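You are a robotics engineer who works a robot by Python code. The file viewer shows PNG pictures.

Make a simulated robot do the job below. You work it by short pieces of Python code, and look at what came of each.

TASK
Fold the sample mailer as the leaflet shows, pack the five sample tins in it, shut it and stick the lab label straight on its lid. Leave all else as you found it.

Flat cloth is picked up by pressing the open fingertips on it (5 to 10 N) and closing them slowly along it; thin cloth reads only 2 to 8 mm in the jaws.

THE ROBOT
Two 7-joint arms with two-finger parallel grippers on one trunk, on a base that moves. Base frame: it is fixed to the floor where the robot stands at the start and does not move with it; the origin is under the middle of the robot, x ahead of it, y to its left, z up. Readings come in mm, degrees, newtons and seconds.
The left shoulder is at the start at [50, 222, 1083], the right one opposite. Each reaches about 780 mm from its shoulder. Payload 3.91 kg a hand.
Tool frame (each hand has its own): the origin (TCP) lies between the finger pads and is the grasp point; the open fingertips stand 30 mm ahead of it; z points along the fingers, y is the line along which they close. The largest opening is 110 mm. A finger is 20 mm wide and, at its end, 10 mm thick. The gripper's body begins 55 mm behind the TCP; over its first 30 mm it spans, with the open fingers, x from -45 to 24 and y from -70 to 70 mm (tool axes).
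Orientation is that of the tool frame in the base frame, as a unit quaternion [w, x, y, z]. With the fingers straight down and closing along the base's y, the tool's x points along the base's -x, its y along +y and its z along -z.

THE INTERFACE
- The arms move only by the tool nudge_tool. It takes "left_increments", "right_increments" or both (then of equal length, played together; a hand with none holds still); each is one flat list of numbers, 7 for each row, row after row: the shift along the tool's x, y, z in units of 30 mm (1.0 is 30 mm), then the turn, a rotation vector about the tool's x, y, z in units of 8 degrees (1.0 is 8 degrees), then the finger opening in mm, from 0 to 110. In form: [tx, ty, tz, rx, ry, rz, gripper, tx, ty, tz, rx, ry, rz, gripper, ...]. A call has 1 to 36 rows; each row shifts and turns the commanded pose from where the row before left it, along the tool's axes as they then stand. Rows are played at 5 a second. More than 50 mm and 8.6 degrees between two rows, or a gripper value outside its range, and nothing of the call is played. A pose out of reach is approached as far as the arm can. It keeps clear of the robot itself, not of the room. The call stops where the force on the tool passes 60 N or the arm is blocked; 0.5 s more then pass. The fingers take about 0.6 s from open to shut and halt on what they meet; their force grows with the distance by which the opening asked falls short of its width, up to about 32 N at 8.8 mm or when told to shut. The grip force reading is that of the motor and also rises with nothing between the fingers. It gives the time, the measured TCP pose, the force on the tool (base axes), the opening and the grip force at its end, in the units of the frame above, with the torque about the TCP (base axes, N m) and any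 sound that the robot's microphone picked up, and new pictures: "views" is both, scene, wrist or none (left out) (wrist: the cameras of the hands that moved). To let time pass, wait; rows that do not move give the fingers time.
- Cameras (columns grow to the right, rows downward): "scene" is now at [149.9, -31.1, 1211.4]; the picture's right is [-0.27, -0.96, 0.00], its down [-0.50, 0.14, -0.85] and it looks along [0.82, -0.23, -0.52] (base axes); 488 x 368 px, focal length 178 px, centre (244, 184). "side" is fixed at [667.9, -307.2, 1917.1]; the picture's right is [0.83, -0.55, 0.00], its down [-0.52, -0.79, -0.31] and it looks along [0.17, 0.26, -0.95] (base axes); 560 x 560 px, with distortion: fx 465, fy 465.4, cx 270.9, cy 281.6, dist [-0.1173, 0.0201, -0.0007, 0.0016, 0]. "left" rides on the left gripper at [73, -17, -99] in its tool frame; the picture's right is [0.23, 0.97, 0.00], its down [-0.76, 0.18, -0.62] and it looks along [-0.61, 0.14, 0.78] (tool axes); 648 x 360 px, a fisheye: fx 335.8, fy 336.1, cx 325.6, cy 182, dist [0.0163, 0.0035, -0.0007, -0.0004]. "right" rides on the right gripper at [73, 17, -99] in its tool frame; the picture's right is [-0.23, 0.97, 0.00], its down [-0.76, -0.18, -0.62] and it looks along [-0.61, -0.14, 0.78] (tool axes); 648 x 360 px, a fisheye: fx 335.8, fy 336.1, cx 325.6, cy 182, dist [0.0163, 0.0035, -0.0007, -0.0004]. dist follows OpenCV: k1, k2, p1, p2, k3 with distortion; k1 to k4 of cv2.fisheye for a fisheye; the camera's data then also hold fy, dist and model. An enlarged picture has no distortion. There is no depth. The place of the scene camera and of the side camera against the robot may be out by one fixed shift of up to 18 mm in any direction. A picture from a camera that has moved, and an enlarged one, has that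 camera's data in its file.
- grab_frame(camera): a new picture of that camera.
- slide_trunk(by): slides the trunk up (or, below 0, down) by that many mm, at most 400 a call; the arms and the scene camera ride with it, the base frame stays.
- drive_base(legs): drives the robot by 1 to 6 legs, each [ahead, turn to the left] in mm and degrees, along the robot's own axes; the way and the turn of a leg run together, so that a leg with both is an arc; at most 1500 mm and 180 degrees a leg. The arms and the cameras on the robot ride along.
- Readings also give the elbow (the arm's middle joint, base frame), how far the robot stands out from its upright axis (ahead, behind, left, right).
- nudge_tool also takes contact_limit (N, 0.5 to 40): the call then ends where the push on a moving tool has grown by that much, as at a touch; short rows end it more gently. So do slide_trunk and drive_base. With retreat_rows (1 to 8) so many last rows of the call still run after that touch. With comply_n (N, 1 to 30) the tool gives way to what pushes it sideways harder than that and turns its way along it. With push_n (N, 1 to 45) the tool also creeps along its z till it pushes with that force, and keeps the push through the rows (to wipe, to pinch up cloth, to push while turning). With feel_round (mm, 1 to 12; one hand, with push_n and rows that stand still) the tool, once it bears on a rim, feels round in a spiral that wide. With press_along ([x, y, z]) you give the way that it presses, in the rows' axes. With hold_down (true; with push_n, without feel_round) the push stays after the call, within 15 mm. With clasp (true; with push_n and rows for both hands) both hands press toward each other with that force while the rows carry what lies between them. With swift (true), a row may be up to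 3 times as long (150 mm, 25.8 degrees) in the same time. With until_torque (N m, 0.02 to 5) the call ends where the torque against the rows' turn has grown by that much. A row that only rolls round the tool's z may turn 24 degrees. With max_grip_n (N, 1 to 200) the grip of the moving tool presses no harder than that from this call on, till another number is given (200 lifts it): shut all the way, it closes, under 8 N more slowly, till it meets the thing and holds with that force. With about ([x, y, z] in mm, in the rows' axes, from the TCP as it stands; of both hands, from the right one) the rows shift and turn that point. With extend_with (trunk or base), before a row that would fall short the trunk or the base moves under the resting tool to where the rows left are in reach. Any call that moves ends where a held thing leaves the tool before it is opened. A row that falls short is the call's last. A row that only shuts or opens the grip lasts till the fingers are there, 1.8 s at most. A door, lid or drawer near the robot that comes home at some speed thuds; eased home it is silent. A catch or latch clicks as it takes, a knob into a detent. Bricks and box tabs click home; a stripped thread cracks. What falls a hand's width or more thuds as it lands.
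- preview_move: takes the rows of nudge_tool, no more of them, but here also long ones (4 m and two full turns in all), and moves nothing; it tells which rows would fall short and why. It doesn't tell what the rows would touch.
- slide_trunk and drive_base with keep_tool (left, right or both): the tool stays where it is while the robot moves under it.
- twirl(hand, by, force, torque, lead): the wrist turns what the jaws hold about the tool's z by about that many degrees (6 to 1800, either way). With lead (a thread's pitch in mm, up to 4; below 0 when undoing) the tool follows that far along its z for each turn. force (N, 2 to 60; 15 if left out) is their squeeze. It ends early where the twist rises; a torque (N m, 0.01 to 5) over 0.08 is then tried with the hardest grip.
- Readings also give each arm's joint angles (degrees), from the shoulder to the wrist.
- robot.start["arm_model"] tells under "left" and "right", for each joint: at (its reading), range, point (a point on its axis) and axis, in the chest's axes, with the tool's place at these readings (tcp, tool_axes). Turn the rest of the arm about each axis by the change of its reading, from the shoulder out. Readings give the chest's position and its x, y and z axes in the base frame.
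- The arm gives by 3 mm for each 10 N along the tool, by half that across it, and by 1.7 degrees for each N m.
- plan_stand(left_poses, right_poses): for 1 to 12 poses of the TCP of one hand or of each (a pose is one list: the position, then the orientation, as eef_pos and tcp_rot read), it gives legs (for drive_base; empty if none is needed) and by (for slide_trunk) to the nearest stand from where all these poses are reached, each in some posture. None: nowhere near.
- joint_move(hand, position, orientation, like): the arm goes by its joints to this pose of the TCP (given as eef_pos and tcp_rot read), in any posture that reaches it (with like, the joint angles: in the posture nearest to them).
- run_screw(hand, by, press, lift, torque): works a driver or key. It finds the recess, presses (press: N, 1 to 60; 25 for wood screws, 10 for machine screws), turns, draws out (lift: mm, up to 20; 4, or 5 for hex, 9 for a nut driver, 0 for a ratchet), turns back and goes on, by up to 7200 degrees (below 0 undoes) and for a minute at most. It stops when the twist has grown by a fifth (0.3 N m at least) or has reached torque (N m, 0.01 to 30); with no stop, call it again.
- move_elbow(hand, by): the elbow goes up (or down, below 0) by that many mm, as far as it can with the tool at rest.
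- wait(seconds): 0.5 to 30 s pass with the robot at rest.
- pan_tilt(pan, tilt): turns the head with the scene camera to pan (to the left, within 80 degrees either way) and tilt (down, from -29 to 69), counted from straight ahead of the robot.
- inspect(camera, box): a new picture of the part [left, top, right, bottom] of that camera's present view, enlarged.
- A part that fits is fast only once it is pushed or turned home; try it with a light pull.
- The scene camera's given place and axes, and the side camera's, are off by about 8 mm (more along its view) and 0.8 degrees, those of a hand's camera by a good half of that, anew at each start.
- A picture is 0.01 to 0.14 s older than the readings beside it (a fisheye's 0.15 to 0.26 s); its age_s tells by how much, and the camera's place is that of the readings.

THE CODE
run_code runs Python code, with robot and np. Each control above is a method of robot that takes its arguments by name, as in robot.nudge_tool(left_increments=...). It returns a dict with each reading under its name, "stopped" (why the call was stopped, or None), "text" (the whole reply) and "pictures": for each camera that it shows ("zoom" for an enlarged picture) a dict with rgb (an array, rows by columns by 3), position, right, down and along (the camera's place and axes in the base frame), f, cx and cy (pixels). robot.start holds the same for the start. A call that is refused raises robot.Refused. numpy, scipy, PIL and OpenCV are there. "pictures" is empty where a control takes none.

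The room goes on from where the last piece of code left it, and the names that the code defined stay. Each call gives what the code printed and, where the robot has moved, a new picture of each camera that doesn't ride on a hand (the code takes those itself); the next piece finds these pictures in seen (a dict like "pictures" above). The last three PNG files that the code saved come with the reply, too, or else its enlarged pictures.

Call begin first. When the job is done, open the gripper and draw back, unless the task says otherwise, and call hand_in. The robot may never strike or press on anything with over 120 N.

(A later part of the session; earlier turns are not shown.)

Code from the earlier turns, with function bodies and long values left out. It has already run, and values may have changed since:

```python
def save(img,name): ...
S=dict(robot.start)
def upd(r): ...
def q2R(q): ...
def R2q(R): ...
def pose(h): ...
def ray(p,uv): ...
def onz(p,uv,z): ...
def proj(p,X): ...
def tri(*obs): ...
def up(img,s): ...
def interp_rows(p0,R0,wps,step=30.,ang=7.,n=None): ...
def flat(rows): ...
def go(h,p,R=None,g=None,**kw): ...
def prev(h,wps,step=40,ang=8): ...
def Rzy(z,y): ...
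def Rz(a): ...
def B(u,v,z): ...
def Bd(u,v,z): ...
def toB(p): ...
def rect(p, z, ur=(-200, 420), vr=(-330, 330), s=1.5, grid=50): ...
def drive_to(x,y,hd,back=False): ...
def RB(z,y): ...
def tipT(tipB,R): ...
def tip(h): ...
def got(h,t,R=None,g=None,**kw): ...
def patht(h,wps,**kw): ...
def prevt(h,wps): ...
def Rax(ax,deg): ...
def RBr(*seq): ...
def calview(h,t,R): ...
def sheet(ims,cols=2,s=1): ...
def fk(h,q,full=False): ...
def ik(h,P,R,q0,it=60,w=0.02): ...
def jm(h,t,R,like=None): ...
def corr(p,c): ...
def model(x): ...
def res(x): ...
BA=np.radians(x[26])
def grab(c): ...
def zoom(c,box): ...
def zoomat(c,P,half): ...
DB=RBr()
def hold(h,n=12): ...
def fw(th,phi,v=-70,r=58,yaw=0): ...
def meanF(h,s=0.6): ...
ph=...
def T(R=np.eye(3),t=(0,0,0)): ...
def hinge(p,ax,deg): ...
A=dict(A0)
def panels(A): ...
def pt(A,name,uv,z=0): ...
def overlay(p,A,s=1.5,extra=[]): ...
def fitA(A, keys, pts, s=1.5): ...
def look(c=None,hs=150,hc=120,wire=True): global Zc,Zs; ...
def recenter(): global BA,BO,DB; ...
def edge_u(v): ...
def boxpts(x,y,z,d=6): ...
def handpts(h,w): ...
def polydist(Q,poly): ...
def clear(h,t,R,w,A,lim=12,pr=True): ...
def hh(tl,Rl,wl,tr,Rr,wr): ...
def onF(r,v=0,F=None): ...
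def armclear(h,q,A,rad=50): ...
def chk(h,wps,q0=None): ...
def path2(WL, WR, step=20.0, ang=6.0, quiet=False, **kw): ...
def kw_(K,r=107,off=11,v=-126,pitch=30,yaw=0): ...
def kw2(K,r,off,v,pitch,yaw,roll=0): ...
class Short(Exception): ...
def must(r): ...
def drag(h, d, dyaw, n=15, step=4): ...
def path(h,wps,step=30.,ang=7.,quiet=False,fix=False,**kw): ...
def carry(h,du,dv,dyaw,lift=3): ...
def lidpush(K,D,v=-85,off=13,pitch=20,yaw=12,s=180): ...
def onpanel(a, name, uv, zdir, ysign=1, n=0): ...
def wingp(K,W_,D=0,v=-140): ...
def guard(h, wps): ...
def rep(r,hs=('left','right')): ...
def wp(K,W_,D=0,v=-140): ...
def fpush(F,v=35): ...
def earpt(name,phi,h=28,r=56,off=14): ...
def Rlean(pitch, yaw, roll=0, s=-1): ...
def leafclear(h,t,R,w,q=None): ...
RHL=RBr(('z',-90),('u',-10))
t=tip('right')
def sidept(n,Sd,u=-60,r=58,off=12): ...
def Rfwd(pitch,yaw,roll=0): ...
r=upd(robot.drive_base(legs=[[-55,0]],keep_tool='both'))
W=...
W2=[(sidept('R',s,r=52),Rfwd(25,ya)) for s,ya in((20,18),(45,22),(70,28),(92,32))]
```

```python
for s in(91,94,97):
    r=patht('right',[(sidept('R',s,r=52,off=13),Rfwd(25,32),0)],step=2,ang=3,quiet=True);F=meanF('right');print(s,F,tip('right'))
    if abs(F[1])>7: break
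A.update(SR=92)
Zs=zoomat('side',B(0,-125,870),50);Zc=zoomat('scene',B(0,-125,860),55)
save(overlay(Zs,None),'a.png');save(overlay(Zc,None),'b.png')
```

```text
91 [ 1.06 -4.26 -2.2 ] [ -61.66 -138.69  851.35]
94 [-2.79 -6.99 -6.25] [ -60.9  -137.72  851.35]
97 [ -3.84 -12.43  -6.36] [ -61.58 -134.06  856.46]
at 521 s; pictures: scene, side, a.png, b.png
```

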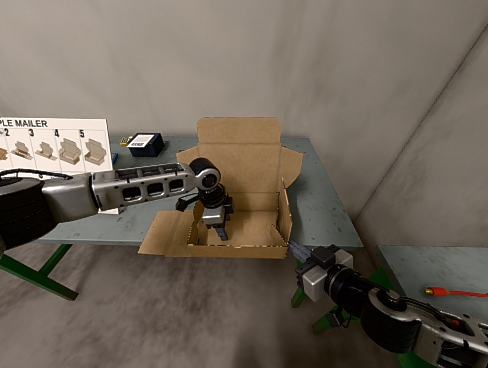

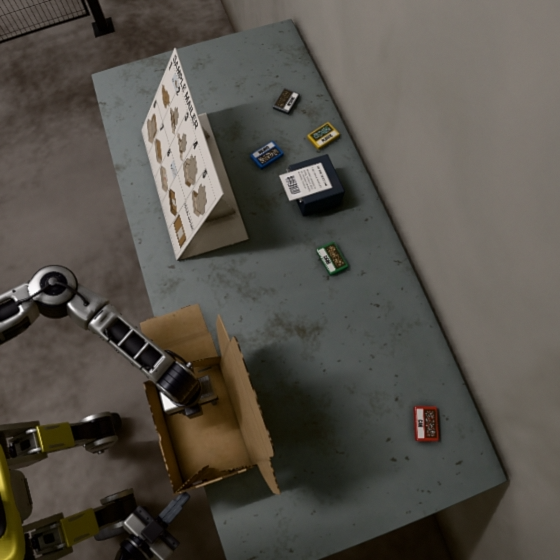

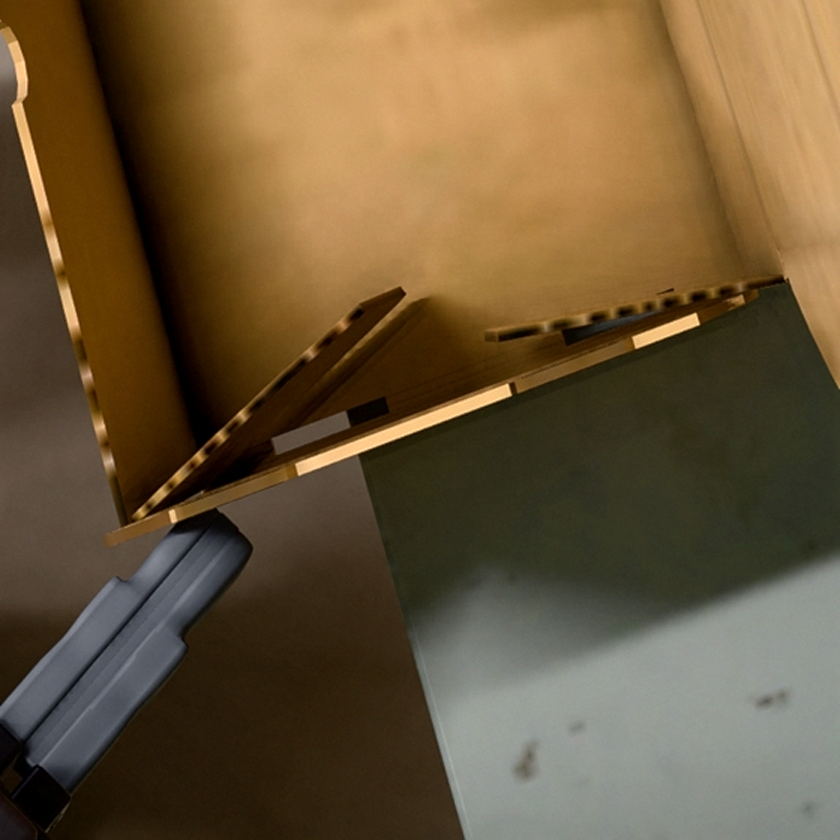

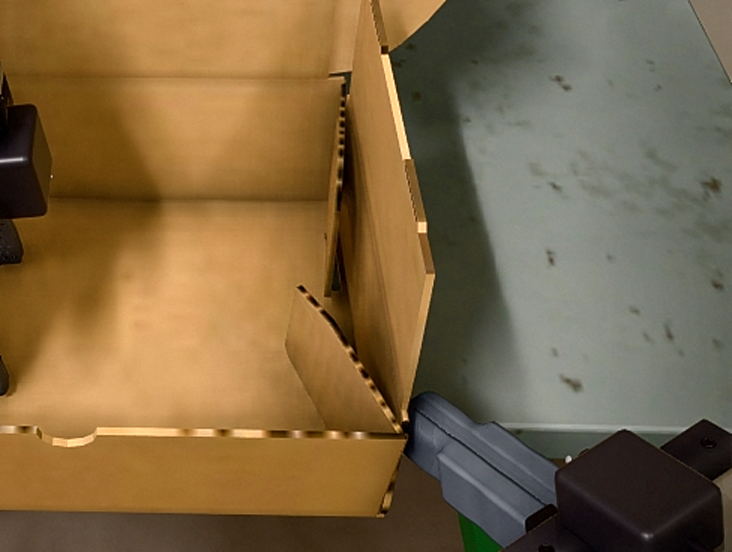

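```python
must(patht('right',[(sidept('R',s,r=52,off=13),Rfwd(25,30),0) for s in(85,70,55)],step=4,quiet=True))
must(patht('right',[((-100,-215,850),Rfwd(30,28),0),((-90,-250,900),Rfwd(55,15),30),((-5,-265,950),DB,60)],fix=True))
A.update(SR=65,K=78)
look(c=(0,-110,870),hs=80,hc=80)
```

```text
right tip=[ -90.5 -242.3  888.7] z=[ 0.61  0.21 -0.77] y=[-0.3   0.95  0.01] F=[-0.6 -0.1  0.1] w=30.0 g=0.0 J=[21, 80, -56, 144, 20, -55, 64] elb=[-347. -538. 1124.]
  TXT: ['right hand out of reach, approached as far as the arm can: row 8 (row 8: joint 4 at its end (1 is at the shoulder); short by 15.0 mm and 6.0 degrees)']
   ERR [-103.71   16.55  -68.3 ] 43.4
Traceback (most recent call last):
  File "code84", line 3, in <module>
    must(patht('right',[((-100,-215,850),Rfwd(30,28),0),((-90,-250,900),Rfwd(55,15),30),((-5,-265,950),DB,60)],fix=True))
    ~~~~^^^^^^^^^^^^^^^^^^^^^^^^^^^^^^^^^^^^^^^^^^^^^^^^^^^^^^^^^^^^^^^^^^^^^^^^^^^^^^^^^^^^^^^^^^^^^^^^^^^^^^^^^^^^^^^^^
  File "code47", line 5, in must
    if r['bad'] or r['stopped']: raise Short('move fell short')
                                 ^^^^^^^^^^^^^^^^^^^^^^^^^^^^^^
Short: move fell short
at 525 s; pictures: scene, side
```

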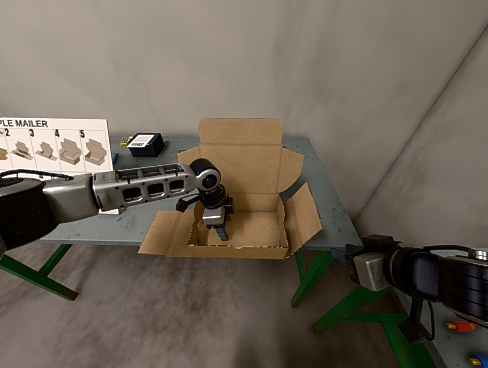

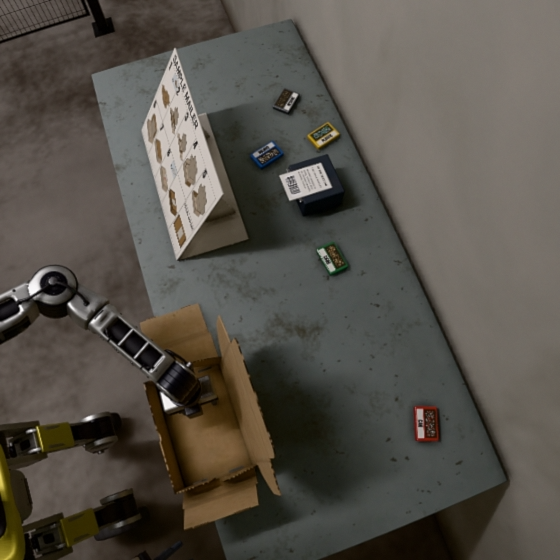

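```python
W=[((-70,-285,890),Rfwd(70,10)),((-10,-290,915),DB),((-5,-275,945),DB)]
guard('right',W)
must(patht('right',[(*W[0],30),(*W[1],60),(*W[2],60)],fix=True))
A.update(SR=62,K=78)
look(c=(0,-110,870),hs=80,hc=80)
```

```text
[ -70 -285  890] [ 35  74 -51 132  56 -75  49] e 0 elb [-319. -527. 1113.]
   [ -10 -290  915] [  53   53  -51  104   71 -102   43] e 0 elb [-228. -471. 1081.]
   [  -5 -275  945] [  57   51  -50  103   73 -107   46] e 0 elb [-212. -460. 1087.]
   margins [ 92  68  93   3  91   8 114] min elbow z 1081
 right tip=[  -5.2 -274.8  944.7] z=[ 0. -0. -1.] y=[-0.  1. -0.] F=[ 0.5  0.2 -0.2] w=60.0 g=0.1 J=[60, 52, -54, 103, 74, -104, 46] elb=[-209. -468. 1099.]
at 528 s; pictures: scene, side, a.png, b.png
```

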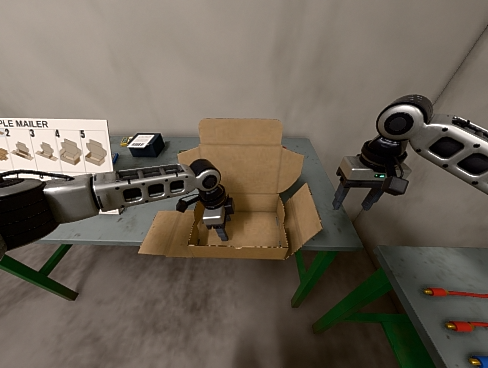

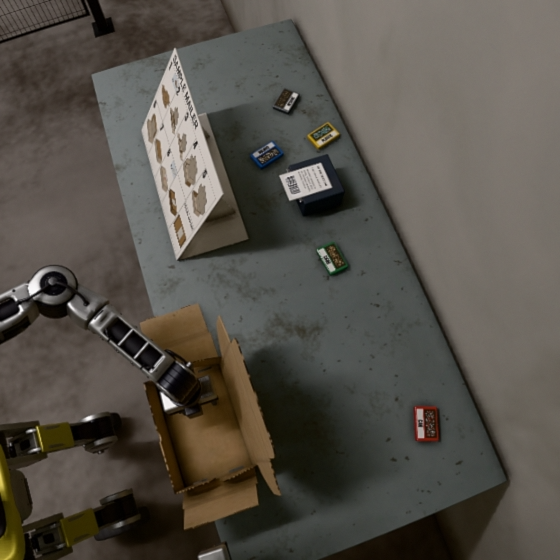

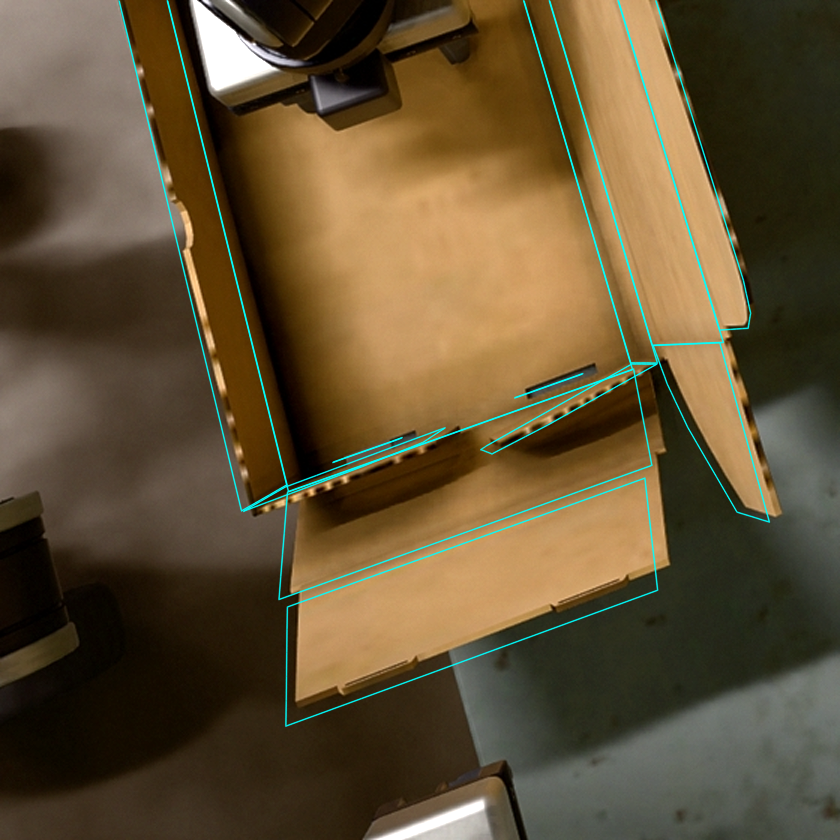

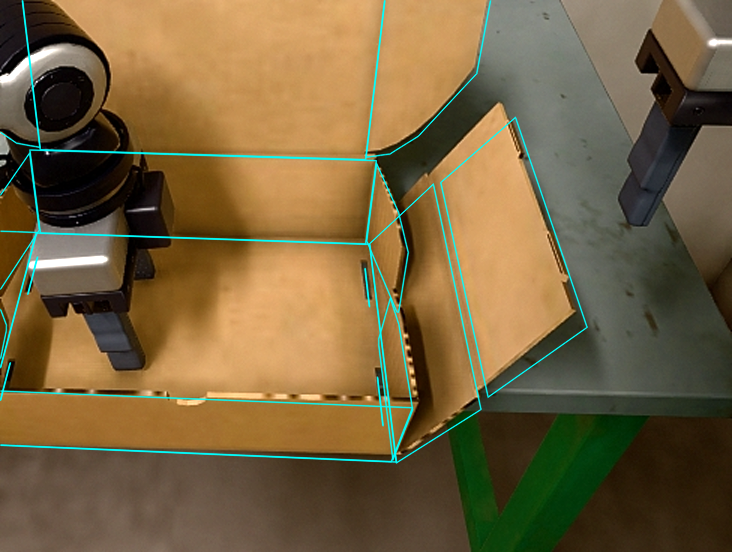

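```python
fitA(A,['du','dv','yaw','SR','F','K'],[(Zs,'IR',(-76,-282),(296,705)),(Zs,'IR',(76,-282),(668,566)),(Zs,'base',(43.5,-120.5),(561,381)),(Zs,'F',(-157.5,-123),(253,514)),(Zc,'IR',(-76,-282),(575,315)),(Zc,'IR',(76,-282),(500,102)),(Zs,'WR',(288,-182),(779,514)),(Zs,'F',(-157.5,-10),(186,248))])
recenter()
def fork(n,Sd,phi,w,lean,r=None,u=0):
    # pose of the open hand whose inner finger touches the inner panel of side n
    sv=1 if n=='L' else -1
    a=dict(A,**{'S'+n:Sd,'M'+n:phi/2,'I'+n:phi/2})
    R=RBr(('u',-sv*lean));yb=(Rz(BA).T@R)[:,1]*(-sv)   # toward the box's middle
    tilt=Sd+phi+lean-180     # panel against the tip's end face
    k=np.clip(0.5-tilt/30,0,1)   # 1: back edge of the finger, 0: pad edge
    r=(52+10*k) if r is None else r
    P=pt(a,'I'+n,(u,sv*(209+r)),-1.5)
    return P-yb*(w/2+10*k),R,w
L=[(60,0,60,14),(75,0,60,14),(90,0,60,14),(90,15,60,14),(90,30,60,14),(90,45,62,12),(90,60,66,12),(90,75,70,12),(90,90,70,10),(90,105,66,10)]
for l in L:
    t,R,w=fork('R',*l);a=dict(A,SR=l[0],MR=l[1]/2,IR=l[1]/2);print(l,end='');clear('right',t,R,w,a,lim=8)
guard('right',[fork('R',*l) for l in L[::3]])
print(hh(tip('left'),pose('left')[1],60,*fork('R',*L[-2])))
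```

```text
{'du': 3.6, 'dv': -1.1, 'yaw': 1.0, 'SR': 65.2, 'F': 85.2, 'K': 78.6} res [ 0.8  1.3 -0.5 -1.2 -0.5  0.7  0.3 -0.7 -0.8 -3.5  0.8  1.8  0.2  0.5 -0.9 -0.4]
BO [ 543.58 -206.1     0.  ] BA -14.2 table edge u at v=250,0,-250: [-39, -39, -38]
(60, 0, 60, 14)   clear right [   0. -239.  917.] [('fing', 'IR', -1)]
(75, 0, 60, 14)   clear right [   0. -204.  932.] [('fing', 'IR', 0)]
(90, 0, 60, 14)   clear right [   0. -166.  937.] [('fing', 'IR', 0)]
(90, 15, 60, 14)   clear right [   0. -149.  935.] [('fing', 'IR', 0)]
(90, 30, 60, 14)   clear right [   0. -133.  929.] [('fing', 'IR', 0)]
(90, 45, 62, 12)   clear right [   0. -121.  921.] [('fing', 'IR', 0)]
(90, 60, 66, 12)   clear right [   0. -112.  907.] [('fing', 'IR', 0)]
(90, 75, 70, 12)   clear right [   0. -106.  891.] [('fing', 'IR', 0)]
(90, 90, 70, 10)   clear right [   0. -103.  878.] [('fing', 'KR', 7), ('fing', 'IR', 0)]
(90, 105, 66, 10)   clear right [   0. -102.  864.] [('fing', 'KR', 4), ('fing', 'SR', 7), ('fing', 'IR', 0)]
   [   0. -239.  917.] [ 54  51 -51  98  80 -93  41] e 0 elb [-231. -457. 1078.]
   [   0. -149.  935.] [ 59  38 -54  99  76 -96  53] e 0 elb [-188. -407. 1071.]
   [   0. -112.  907.] [ 58  32 -59  96  71 -95  56] e 0 elb [-175. -378. 1058.]
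   [   0. -102.  864.] [ 56  29 -62  93  66 -91  56] e 0 elb [-177. -365. 1043.]
   margins [111  52  85  43  84  16 116] min elbow z 1043
70
at 528 s; pictures: none, as the robot has not moved
```

```python
t,R,w=fork('R',58,0,60,14)
must(patht('right',[(t+[0,-10,0],R,60)],quiet=True,fix=True))
for l in L[1:7]:
    must(patht('right',[fork('R',*l)],step=4,ang=3,quiet=True));F=meanF('right');print(l,F)
    if np.linalg.norm(F)>12: break
A.update(SR=90,MR=l[1]/2,IR=l[1]/2,KR=90)
look(c=(0,-100,880),hs=70,hc=70)
```

```text
(75, 0, 60, 14) [-0.   -0.35 -0.63]
(90, 0, 60, 14) [-0.36 -0.44  0.05]
(90, 15, 60, 14) [ 0.74 -1.22  0.13]
(90, 30, 60, 14) [-0.13 -1.82  0.34]
(90, 45, 62, 12) [ 1.09 -0.73  2.74]
(90, 60, 66, 12) [1.01 0.6  3.22]
at 544 s; pictures: scene, side, a.png, b.png
```

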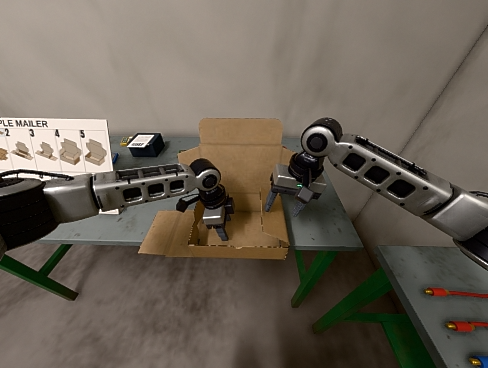

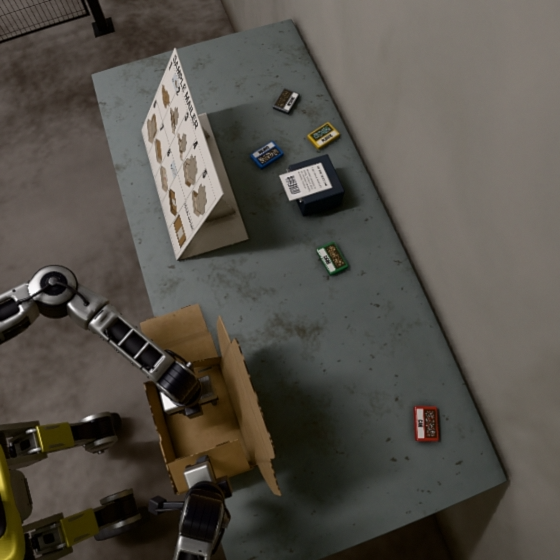

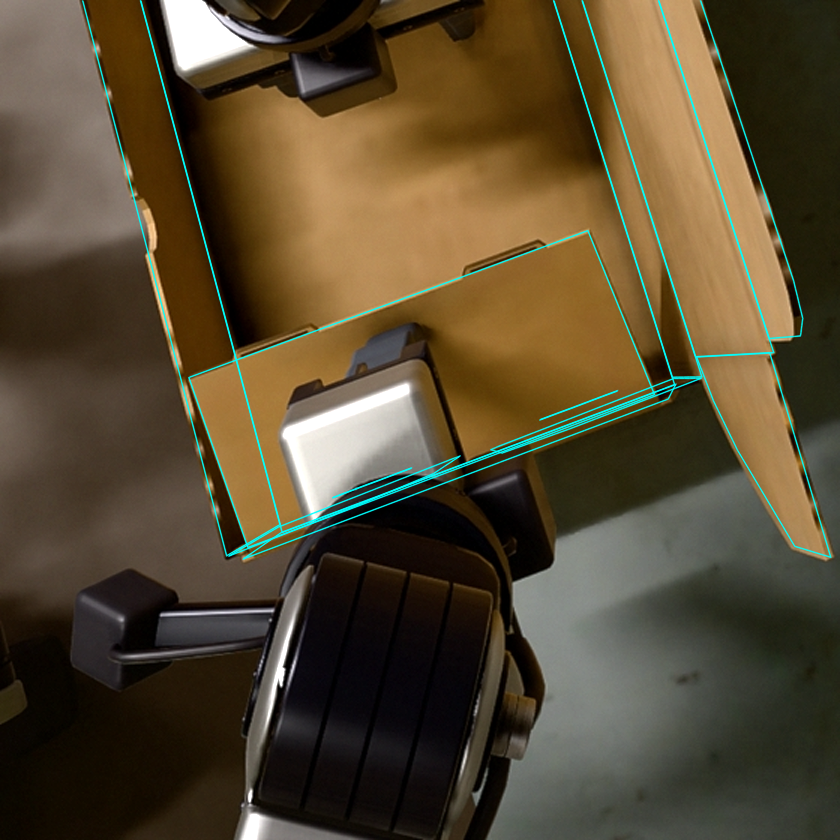

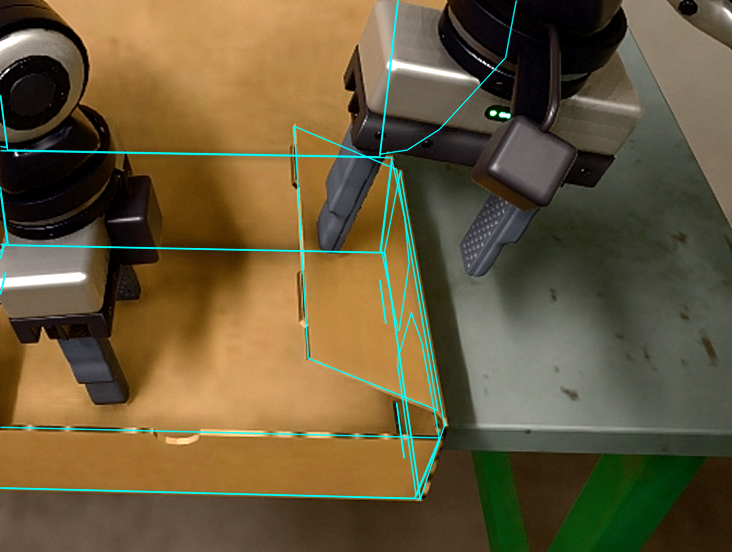

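```python
def forkw(n,phi,lean,gap):
    sv=1 if n=='L' else -1
    t,R,w=fork(n,90,phi,0,lean);w=(127.5+gap-sv*t[1])/np.cos(np.radians(lean));return fork(n,90,phi,round(w,1),lean)
seq=[fork('R',*l) for l in L[7:]]+[forkw('R',120,7,2),forkw('R',135,4,1)]
for wpt,ph in zip(seq,(75,90,105,120,135)):
    must(patht('right',[wpt],step=4,ang=3,quiet=True));F=meanF('right');print(ph,np.round(wpt[0]),wpt[2],F,S['right_width'])
    if np.linalg.norm(F)>12: break
A.update(MR=ph/2,IR=ph/2)
look(c=(0,-100,860),hs=70,hc=60)
```

```text
75 [   0. -106.  891.] 70 [-1.38  0.56  1.86] 69.9
90 [   0. -103.  878.] 70 [-0.02  0.58  3.11] 69.9
105 [   0. -102.  864.] 66 [1.46 0.19 2.99] 66.5
120 [   0. -102.  853.] 55.8 [1.16 0.32 3.  ] 56.4
 right tip=[   0.9 -105.7  846.5] z=[-0.    0.07 -1.  ] y=[0.   1.   0.07] F=[ 0.6 -0.   1.9] w=50.1 g=0.3 J=[56, 27, -66, 91, 62, -94, 57] elb=[-167. -352. 1038.]
  STOP: stopped in row 3 (right hand): the held thing left the tool; the commanded pose is now the measured one
Traceback (most recent call last):
  File "code88", line 7, in <module>
    must(patht('right',[wpt],step=4,ang=3,quiet=True));F=meanF('right');print(ph,np.round(wpt[0]),wpt[2],F,S['right_width'])
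    ~~~~^^^^^^^^^^^^^^^^^^^^^^^^^^^^^^^^^^^^^^^^^^^^^^
  File "code47", line 5, in must
    if r['bad'] or r['stopped']: raise Short('move fell short')
                                 ^^^^^^^^^^^^^^^^^^^^^^^^^^^^^^
Short: move fell short
at 553 s; pictures: scene, side
```

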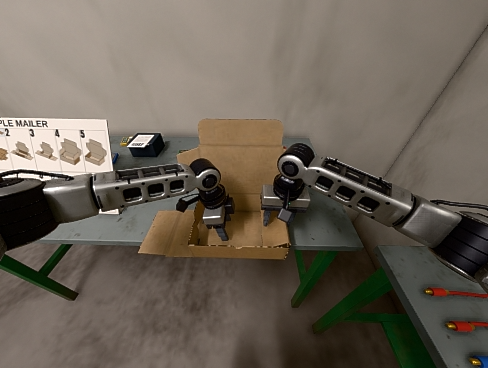

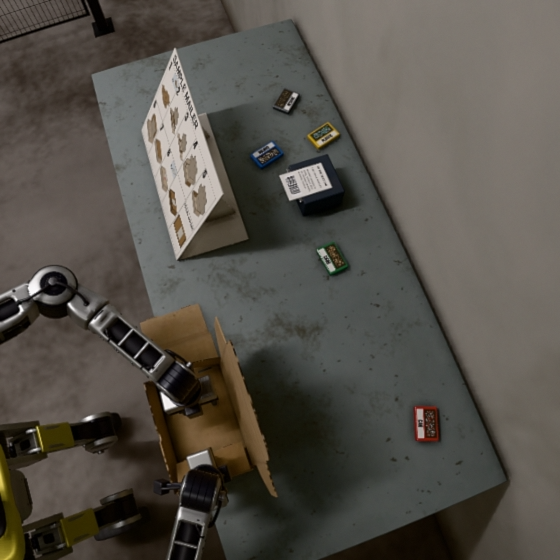

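```python
A.update(MR=64,IR=64)
look(c=(0,-100,860),hs=70,hc=60);rep(upd(robot.wait(seconds=0.5)))
```

```text
left tip=[  9.6  39.8 804.3] z=[-0.   -0.17 -0.99] y=[ 1.   -0.02  0.  ] F=[ 0.2  3.8 28. ] w=59.7 g=0.3 J=[69, 22, -91, 79, 78, -70, -35] elb=[-160.  302. 1084.]
 right tip=[   0.5 -106.9  846.8] z=[-0.    0.07 -1.  ] y=[0.   1.   0.07] F=[-2.4 -0.9  2. ] w=45.9 g=3.0 J=[56, 27, -66, 90, 62, -94, 57] elb=[-167. -352. 1038.]
at 553 s; pictures: scene, side, a.png, b.png
```

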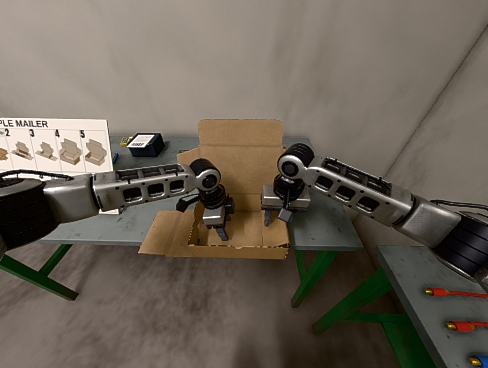

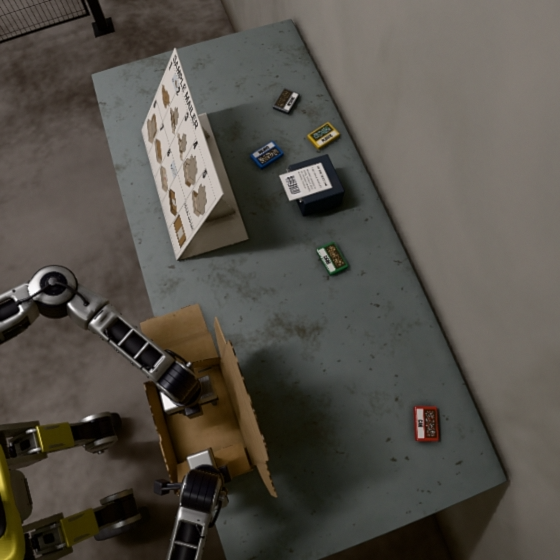

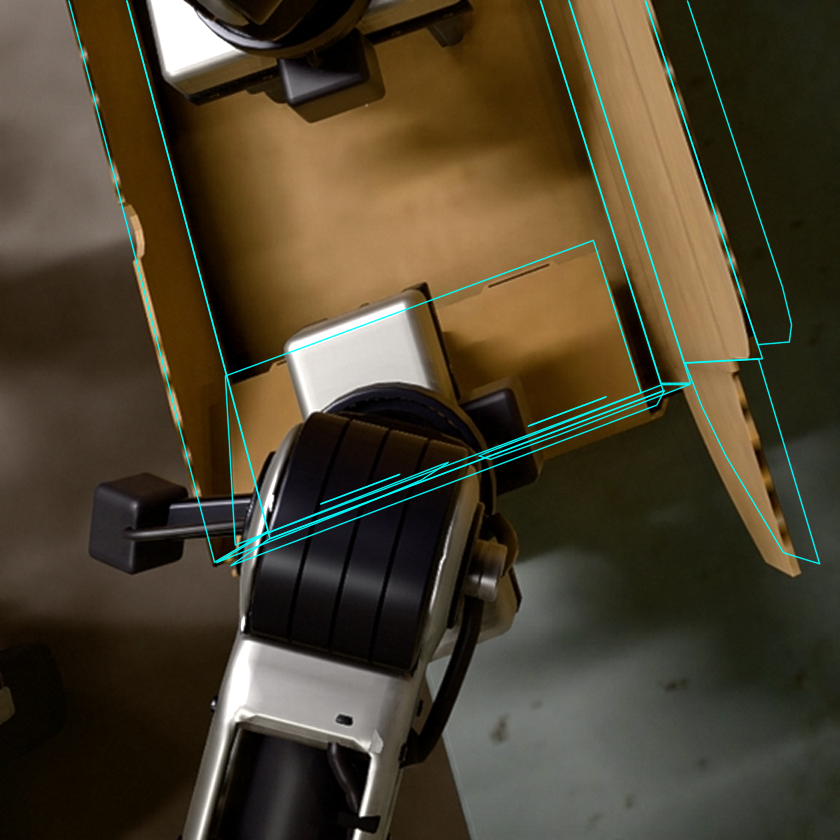

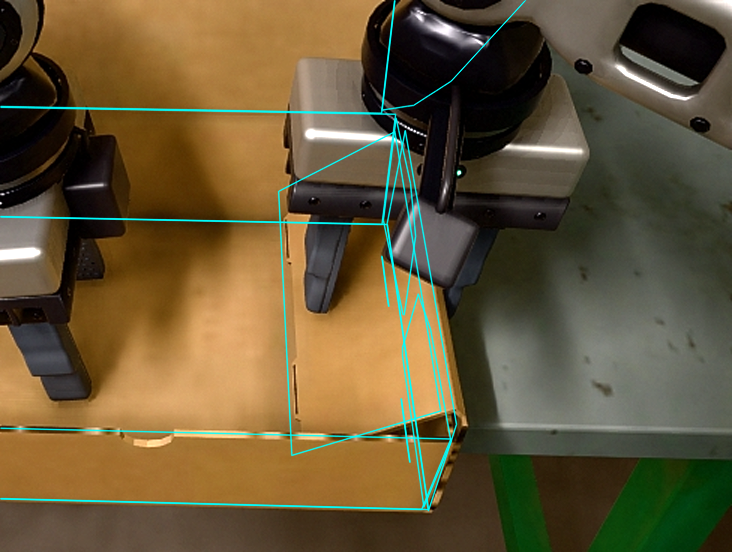

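```python
def trymv(h,wps,**kw):
    for i in range(3):
        r=patht(h,wps,**kw)
        if not(r['stopped'] and 'held thing' in r['stopped']): break
        wps=wps[-1:]
    return r
for ph,le,gp in((143,3,0.5),(152,2,0.5),(161,1,0.5),(169,0,0.5),(176,0,0.5)):
    wpt=forkw('R',ph,le,gp)
    r=trymv('right',[wpt],step=3,ang=3,quiet=True);s=[x for x in r['text'].split('\n') if 'sound' in x or 'click' in x or 'heard' in x]
    F=meanF('right');print(ph,np.round(wpt[0]),wpt[2],F,S['right_width'],S['right_grip_force'],s)
    if np.linalg.norm(F)>14: break
A.update(MR=ph/2,IR=ph/2,K=85)
look(c=(0,-100,860),hs=70,hc=60)
```

```text
right tip=[   1.1 -108.2  842.8] z=[ 0.01  0.05 -1.  ] y=[0.   1.   0.05] F=[0.5 1.2 1.5] w=41.7 g=0.1 J=[56, 27, -66, 90, 61, -94, 58] elb=[-171. -351. 1043.]
  STOP: stopped in row 3 (right hand): the held thing left the tool; the commanded pose is now the measured one
143 [  -0. -107.  838.] 41.2 [0.78 1.38 1.36] 41.7 1.4 []
152 [  -0. -111.  834.] 34.6 [-1.35 -0.21  4.02] 35.2 2.1 []
161 [   0. -114.  830.] 27.3 [-0.19 -2.27  5.61] 27.8 2.8 []
169 [   0. -118.  828.] 20.4 [ 1.95 -2.74  4.25] 20.3 2.4 []
176 [   0. -121.  826.] 14.1 [-0.21 -3.28  5.26] 15.0 3.4 []
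at 562 s; pictures: scene, side, a.png, b.png
```

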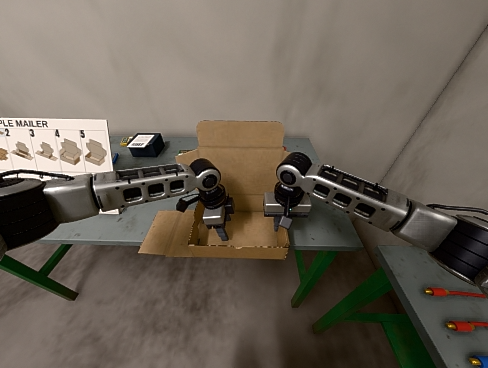

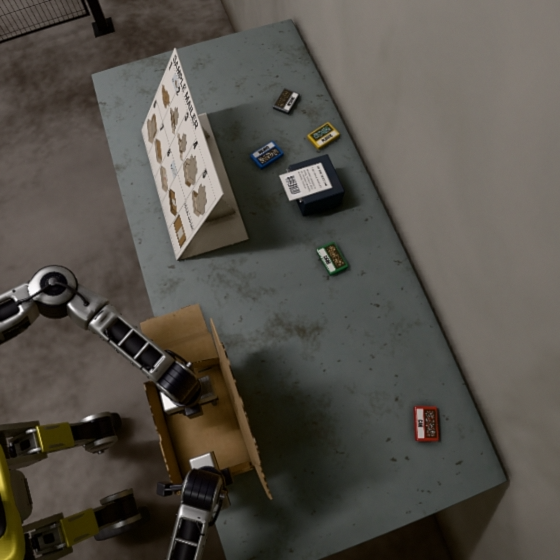

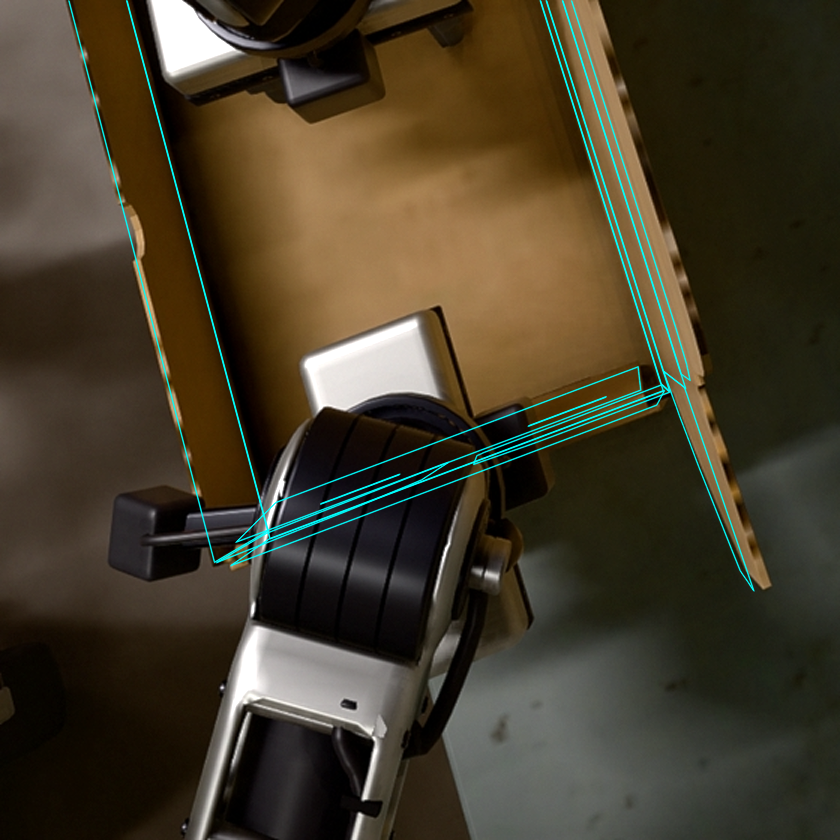

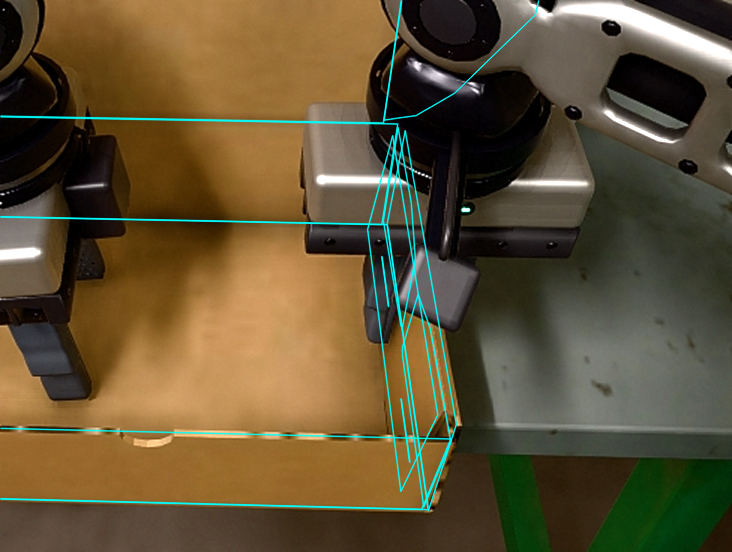

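```python
r=trymv('right',[((0,-123.5,825),DB,10.5)],step=2);
r=trymv('right',[((0,-123.5,825),DB,0,3)],max_grip_n=20);print(r['text'][-420:]);print([k for k in r if k not in robot.start])
Pr=grab('right');save(overlay(Pr,None),'c.png')
```

```text
right tip=[  -1.4 -123.6  824. ] z=[ 0.01 -0.   -1.  ] y=[ 0.  1. -0.] F=[ 2.4 -0.1  4.1] w=11.1 g=3.0 J=[55, 27, -68, 90, 59, -93, 57] elb=[-172. -354. 1037.]
 right tip=[   0.2 -123.1  823.4] z=[-0. -0. -1.] y=[ 0.  1. -0.] F=[-2.6 -2.4  4.7] w=8.4 g=20.0 J=[55, 27, -68, 89, 60, -94, 56] elb=[-169. -354. 1035.]
 59.5, -93.7, 56.5]
right_elbow: [293.0, -507.3, 1035.0]
right joints allow a turn about the tool's z of: [140.0, -230.0]
trunk travel left (down, up): [-428.0, 55.0]
robot x, y, heading: [91.5, -112.2, -12.3]
stands out: [530.0, 293.0, 376.0, 412.0]
chest position: [89.5, -112.2, 1185.3]
chest axes: [[0.9767, -0.2146, 0.0028], [0.2146, 0.9767, 0.0], [-0.0028, 0.0006, 1.0]]
head pan, tilt: [0.0, 42.0]
stops so far: 1
['left_still pressing with', "right joints allow a turn about the tool's z of", 'stops so far', 'bad']
at 564 s; pictures: scene, side, c.png
```

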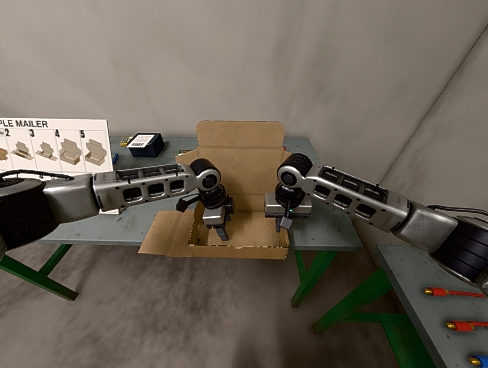

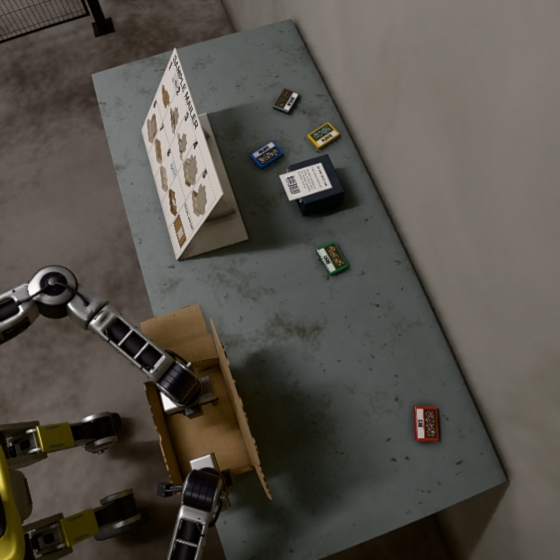

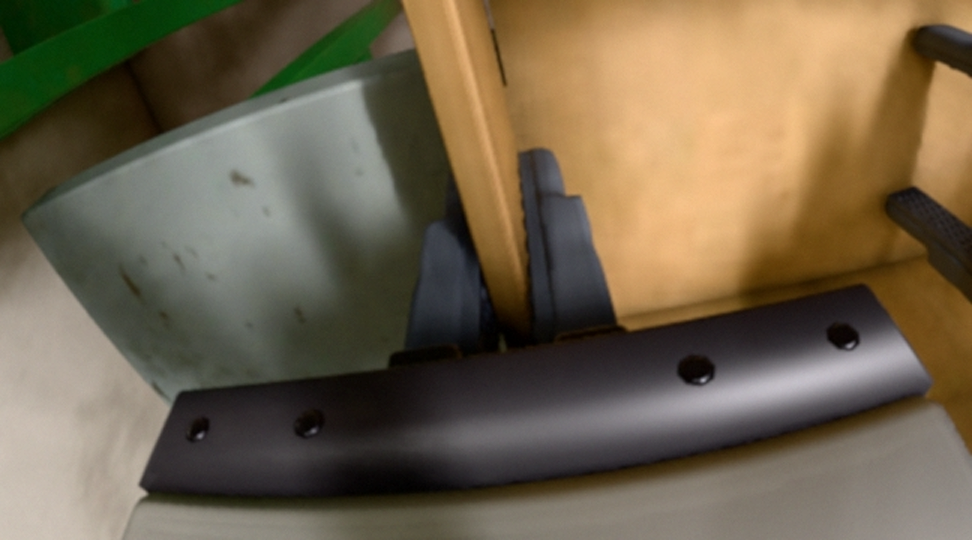

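```python
print([k for k in S if k not in robot.start]);print({k:S[k] for k in S if 'sound' in k or 'hear' in k or 'micro' in k})
def upd(r):
    for k,v in r.items():
        if k not in('pictures','text'): S[k]=v
    for l in r['text'].split('\n'):
        if any(w in l.lower() for w in('sound','click','thud','crack','heard','microphone')): print('  SOUND:',l)
    return r
r=trymv('right',[((0,-117,824),DB,32,3)],max_grip_n=200)
Pr=grab('right');save(overlay(Pr,None),'c.png')
Zc=zoomat('scene',B(0,-120,830),40);save(overlay(Zc,None),'b.png')
```

```text
["left joints allow a turn about the tool's z of", 'stopped in row 10 (left hand)', 'left_mean force', 'right_mean force', 'right hand out of reach, approached as far as the arm can', "right joints allow a turn about the tool's z of", 'left_still pressing with', 'stopped in row 8 (right hand)', 'the right forearm leant on something, up to 26 N', 'stops so far', 'stopped in row 1 (right hand)', 'right_still pressing with', 'stopped in row 3 (right hand)']
{}
 right tip=[  -1.2 -114.6  821.2] z=[-0.01  0.   -1.  ] y=[-0.01  1.    0.  ] F=[-0.9  0.3  0.4] w=31.7 g=0.0 J=[55, 26, -68, 88, 60, -94, 56] elb=[-170. -346. 1034.]
at 565 s; pictures: scene, side, c.png, b.png
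```

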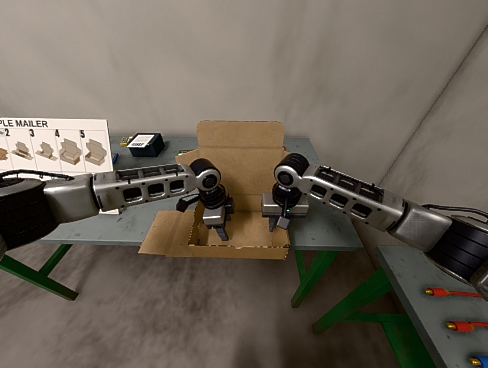

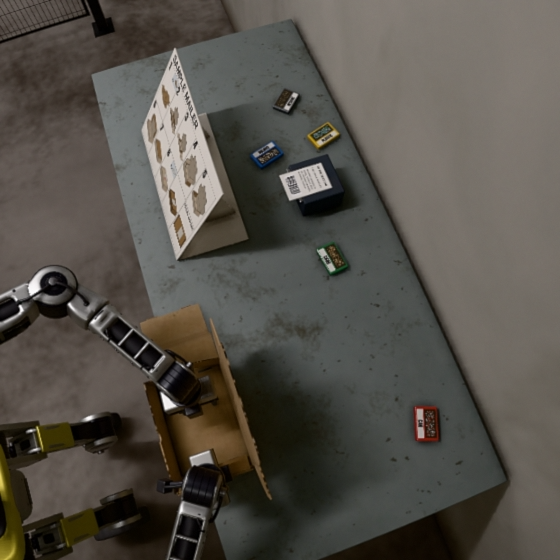

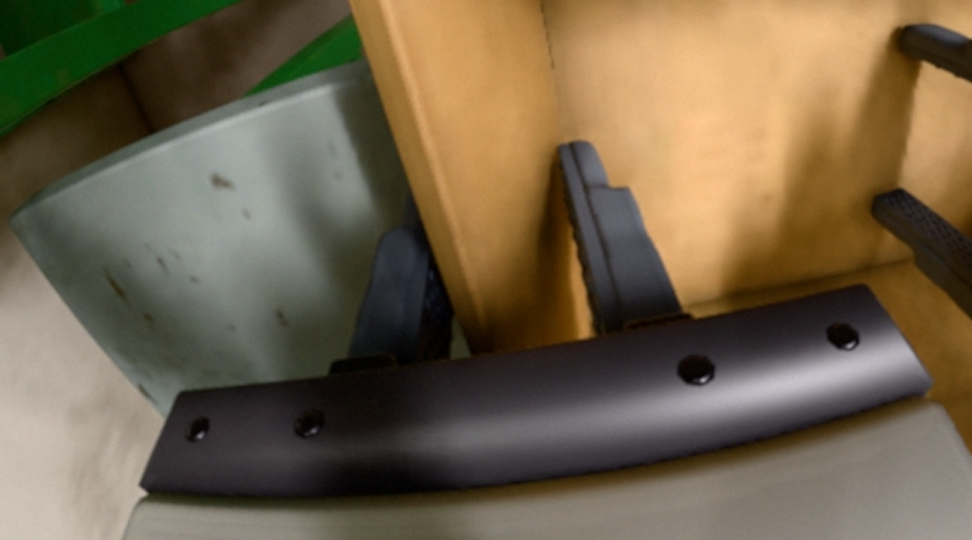

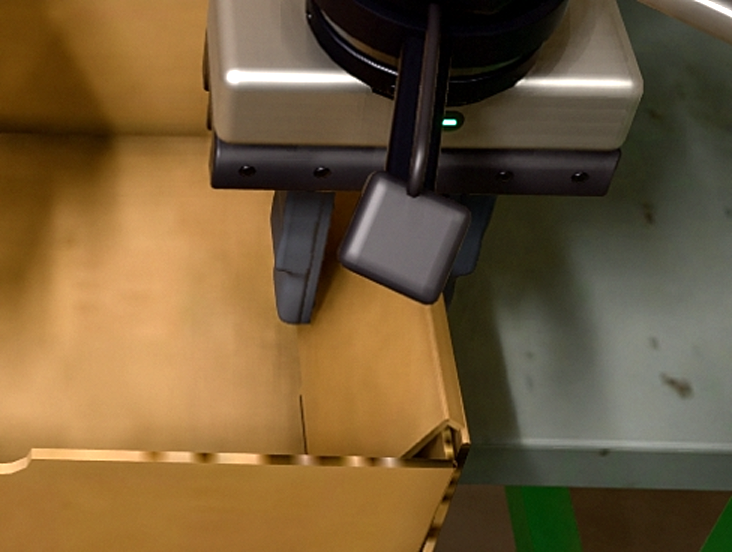

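```python
trymv('right',[((0,-120,824),DB,20),((0,-123,823),DB,11,2)],step=3)
Pl=grab('left');save(up(Pl['rgb'],1.5),'a.png')
Zc=zoomat('scene',B(-70,-122,850),22);save(overlay(Zc,None),'b.png')
Zr=zoom('right',[250,0,400,90]);save(overlay(Zr,None),'c.png')
```

```text
right tip=[   0.5 -123.   822.4] z=[ 0.  0. -1.] y=[-0.  1.  0.] F=[ 0.7  2.8 -0.3] w=12.2 g=3.1 J=[55, 27, -68, 89, 59, -93, 56] elb=[-173. -350. 1035.]
at 566 s; pictures: scene, side, a.png, b.png, c.png
```

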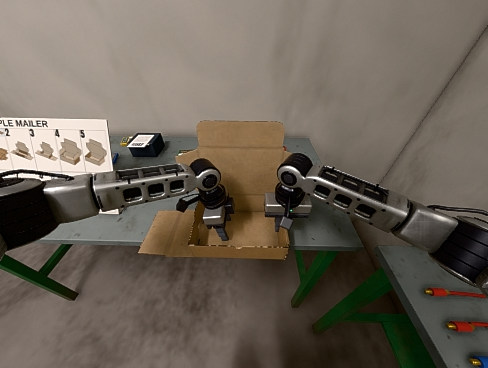

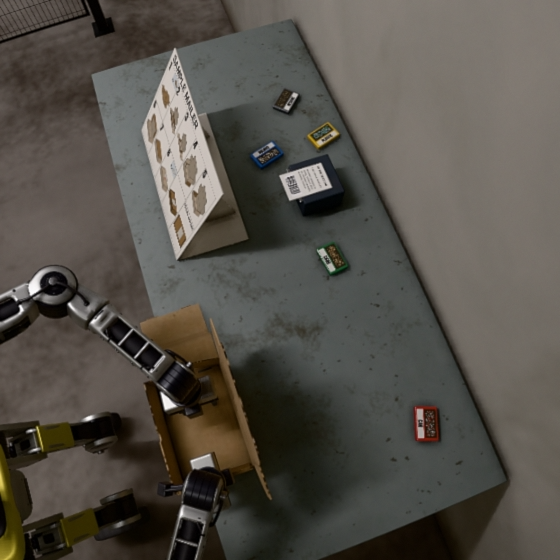

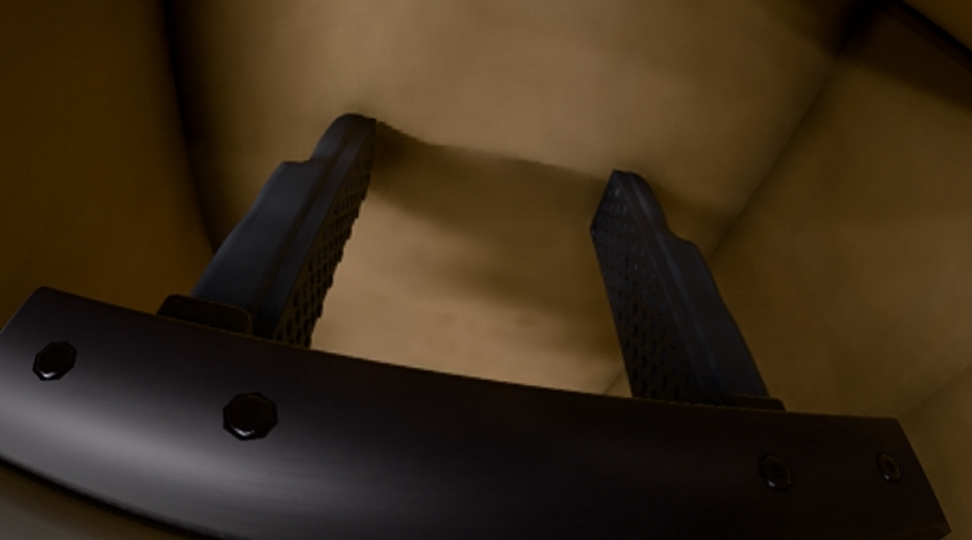

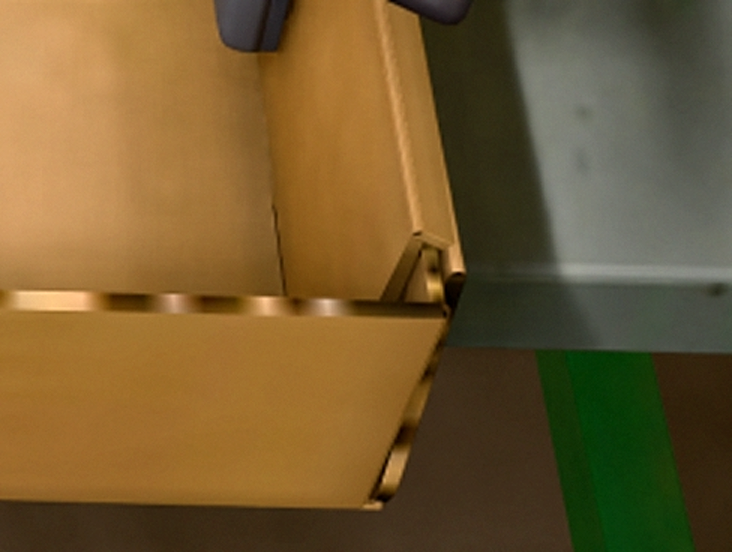

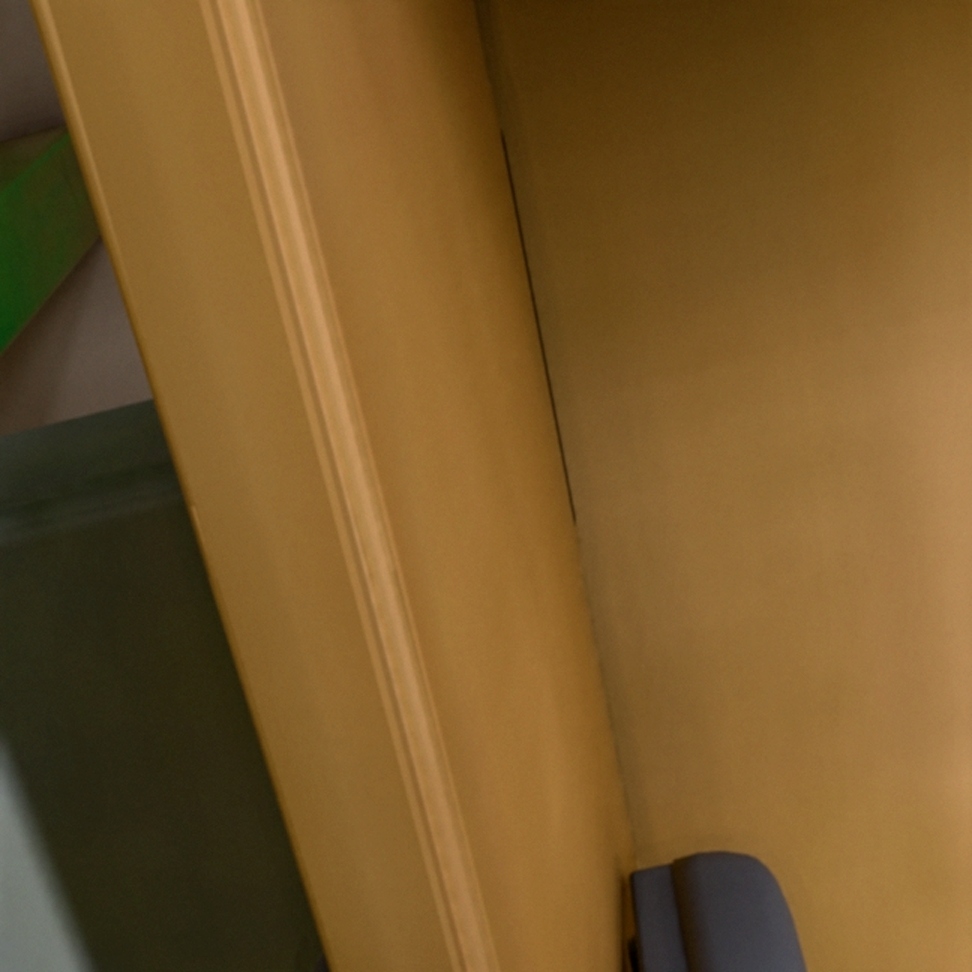

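```python
trymv('right',[((0,-123,826),DB,15,2)],quiet=True)
trymv('right',[((0,-123,832),DB,15)],quiet=True)
trymv('right',[((0,-123,832),DB,0,3)],max_grip_n=12)
for zt in(828,824,820,816):
    t=tip('right');r=trymv('right',[(t+[0,0,-4],DB,0)],step=2,quiet=True);print(tip('right'),meanF('right'),S['right_width'])
Zc=zoomat('scene',B(-70,-122,850),22);save(overlay(Zc,None),'b.png')
```

```text
right tip=[   1.4 -123.5  831.1] z=[ 0. -0. -1.] y=[ 0.  1. -0.] F=[2.3 2.2 0. ] w=9.1 g=8.5 J=[56, 27, -67, 90, 60, -95, 57] elb=[-172. -353. 1038.]
[   1.46 -123.77  830.9 ] [3.4  1.33 2.86] 8.3
[   1.4  -123.78  830.8 ] [ 0.64 -2.13 10.8 ] 8.3
[   1.32 -123.67  830.7 ] [-4.16 -2.36 17.66] 8.4
[   1.39 -123.9   830.  ] [-2.52 -1.88 25.48] 8.3
at 574 s; pictures: scene, side, b.png
```

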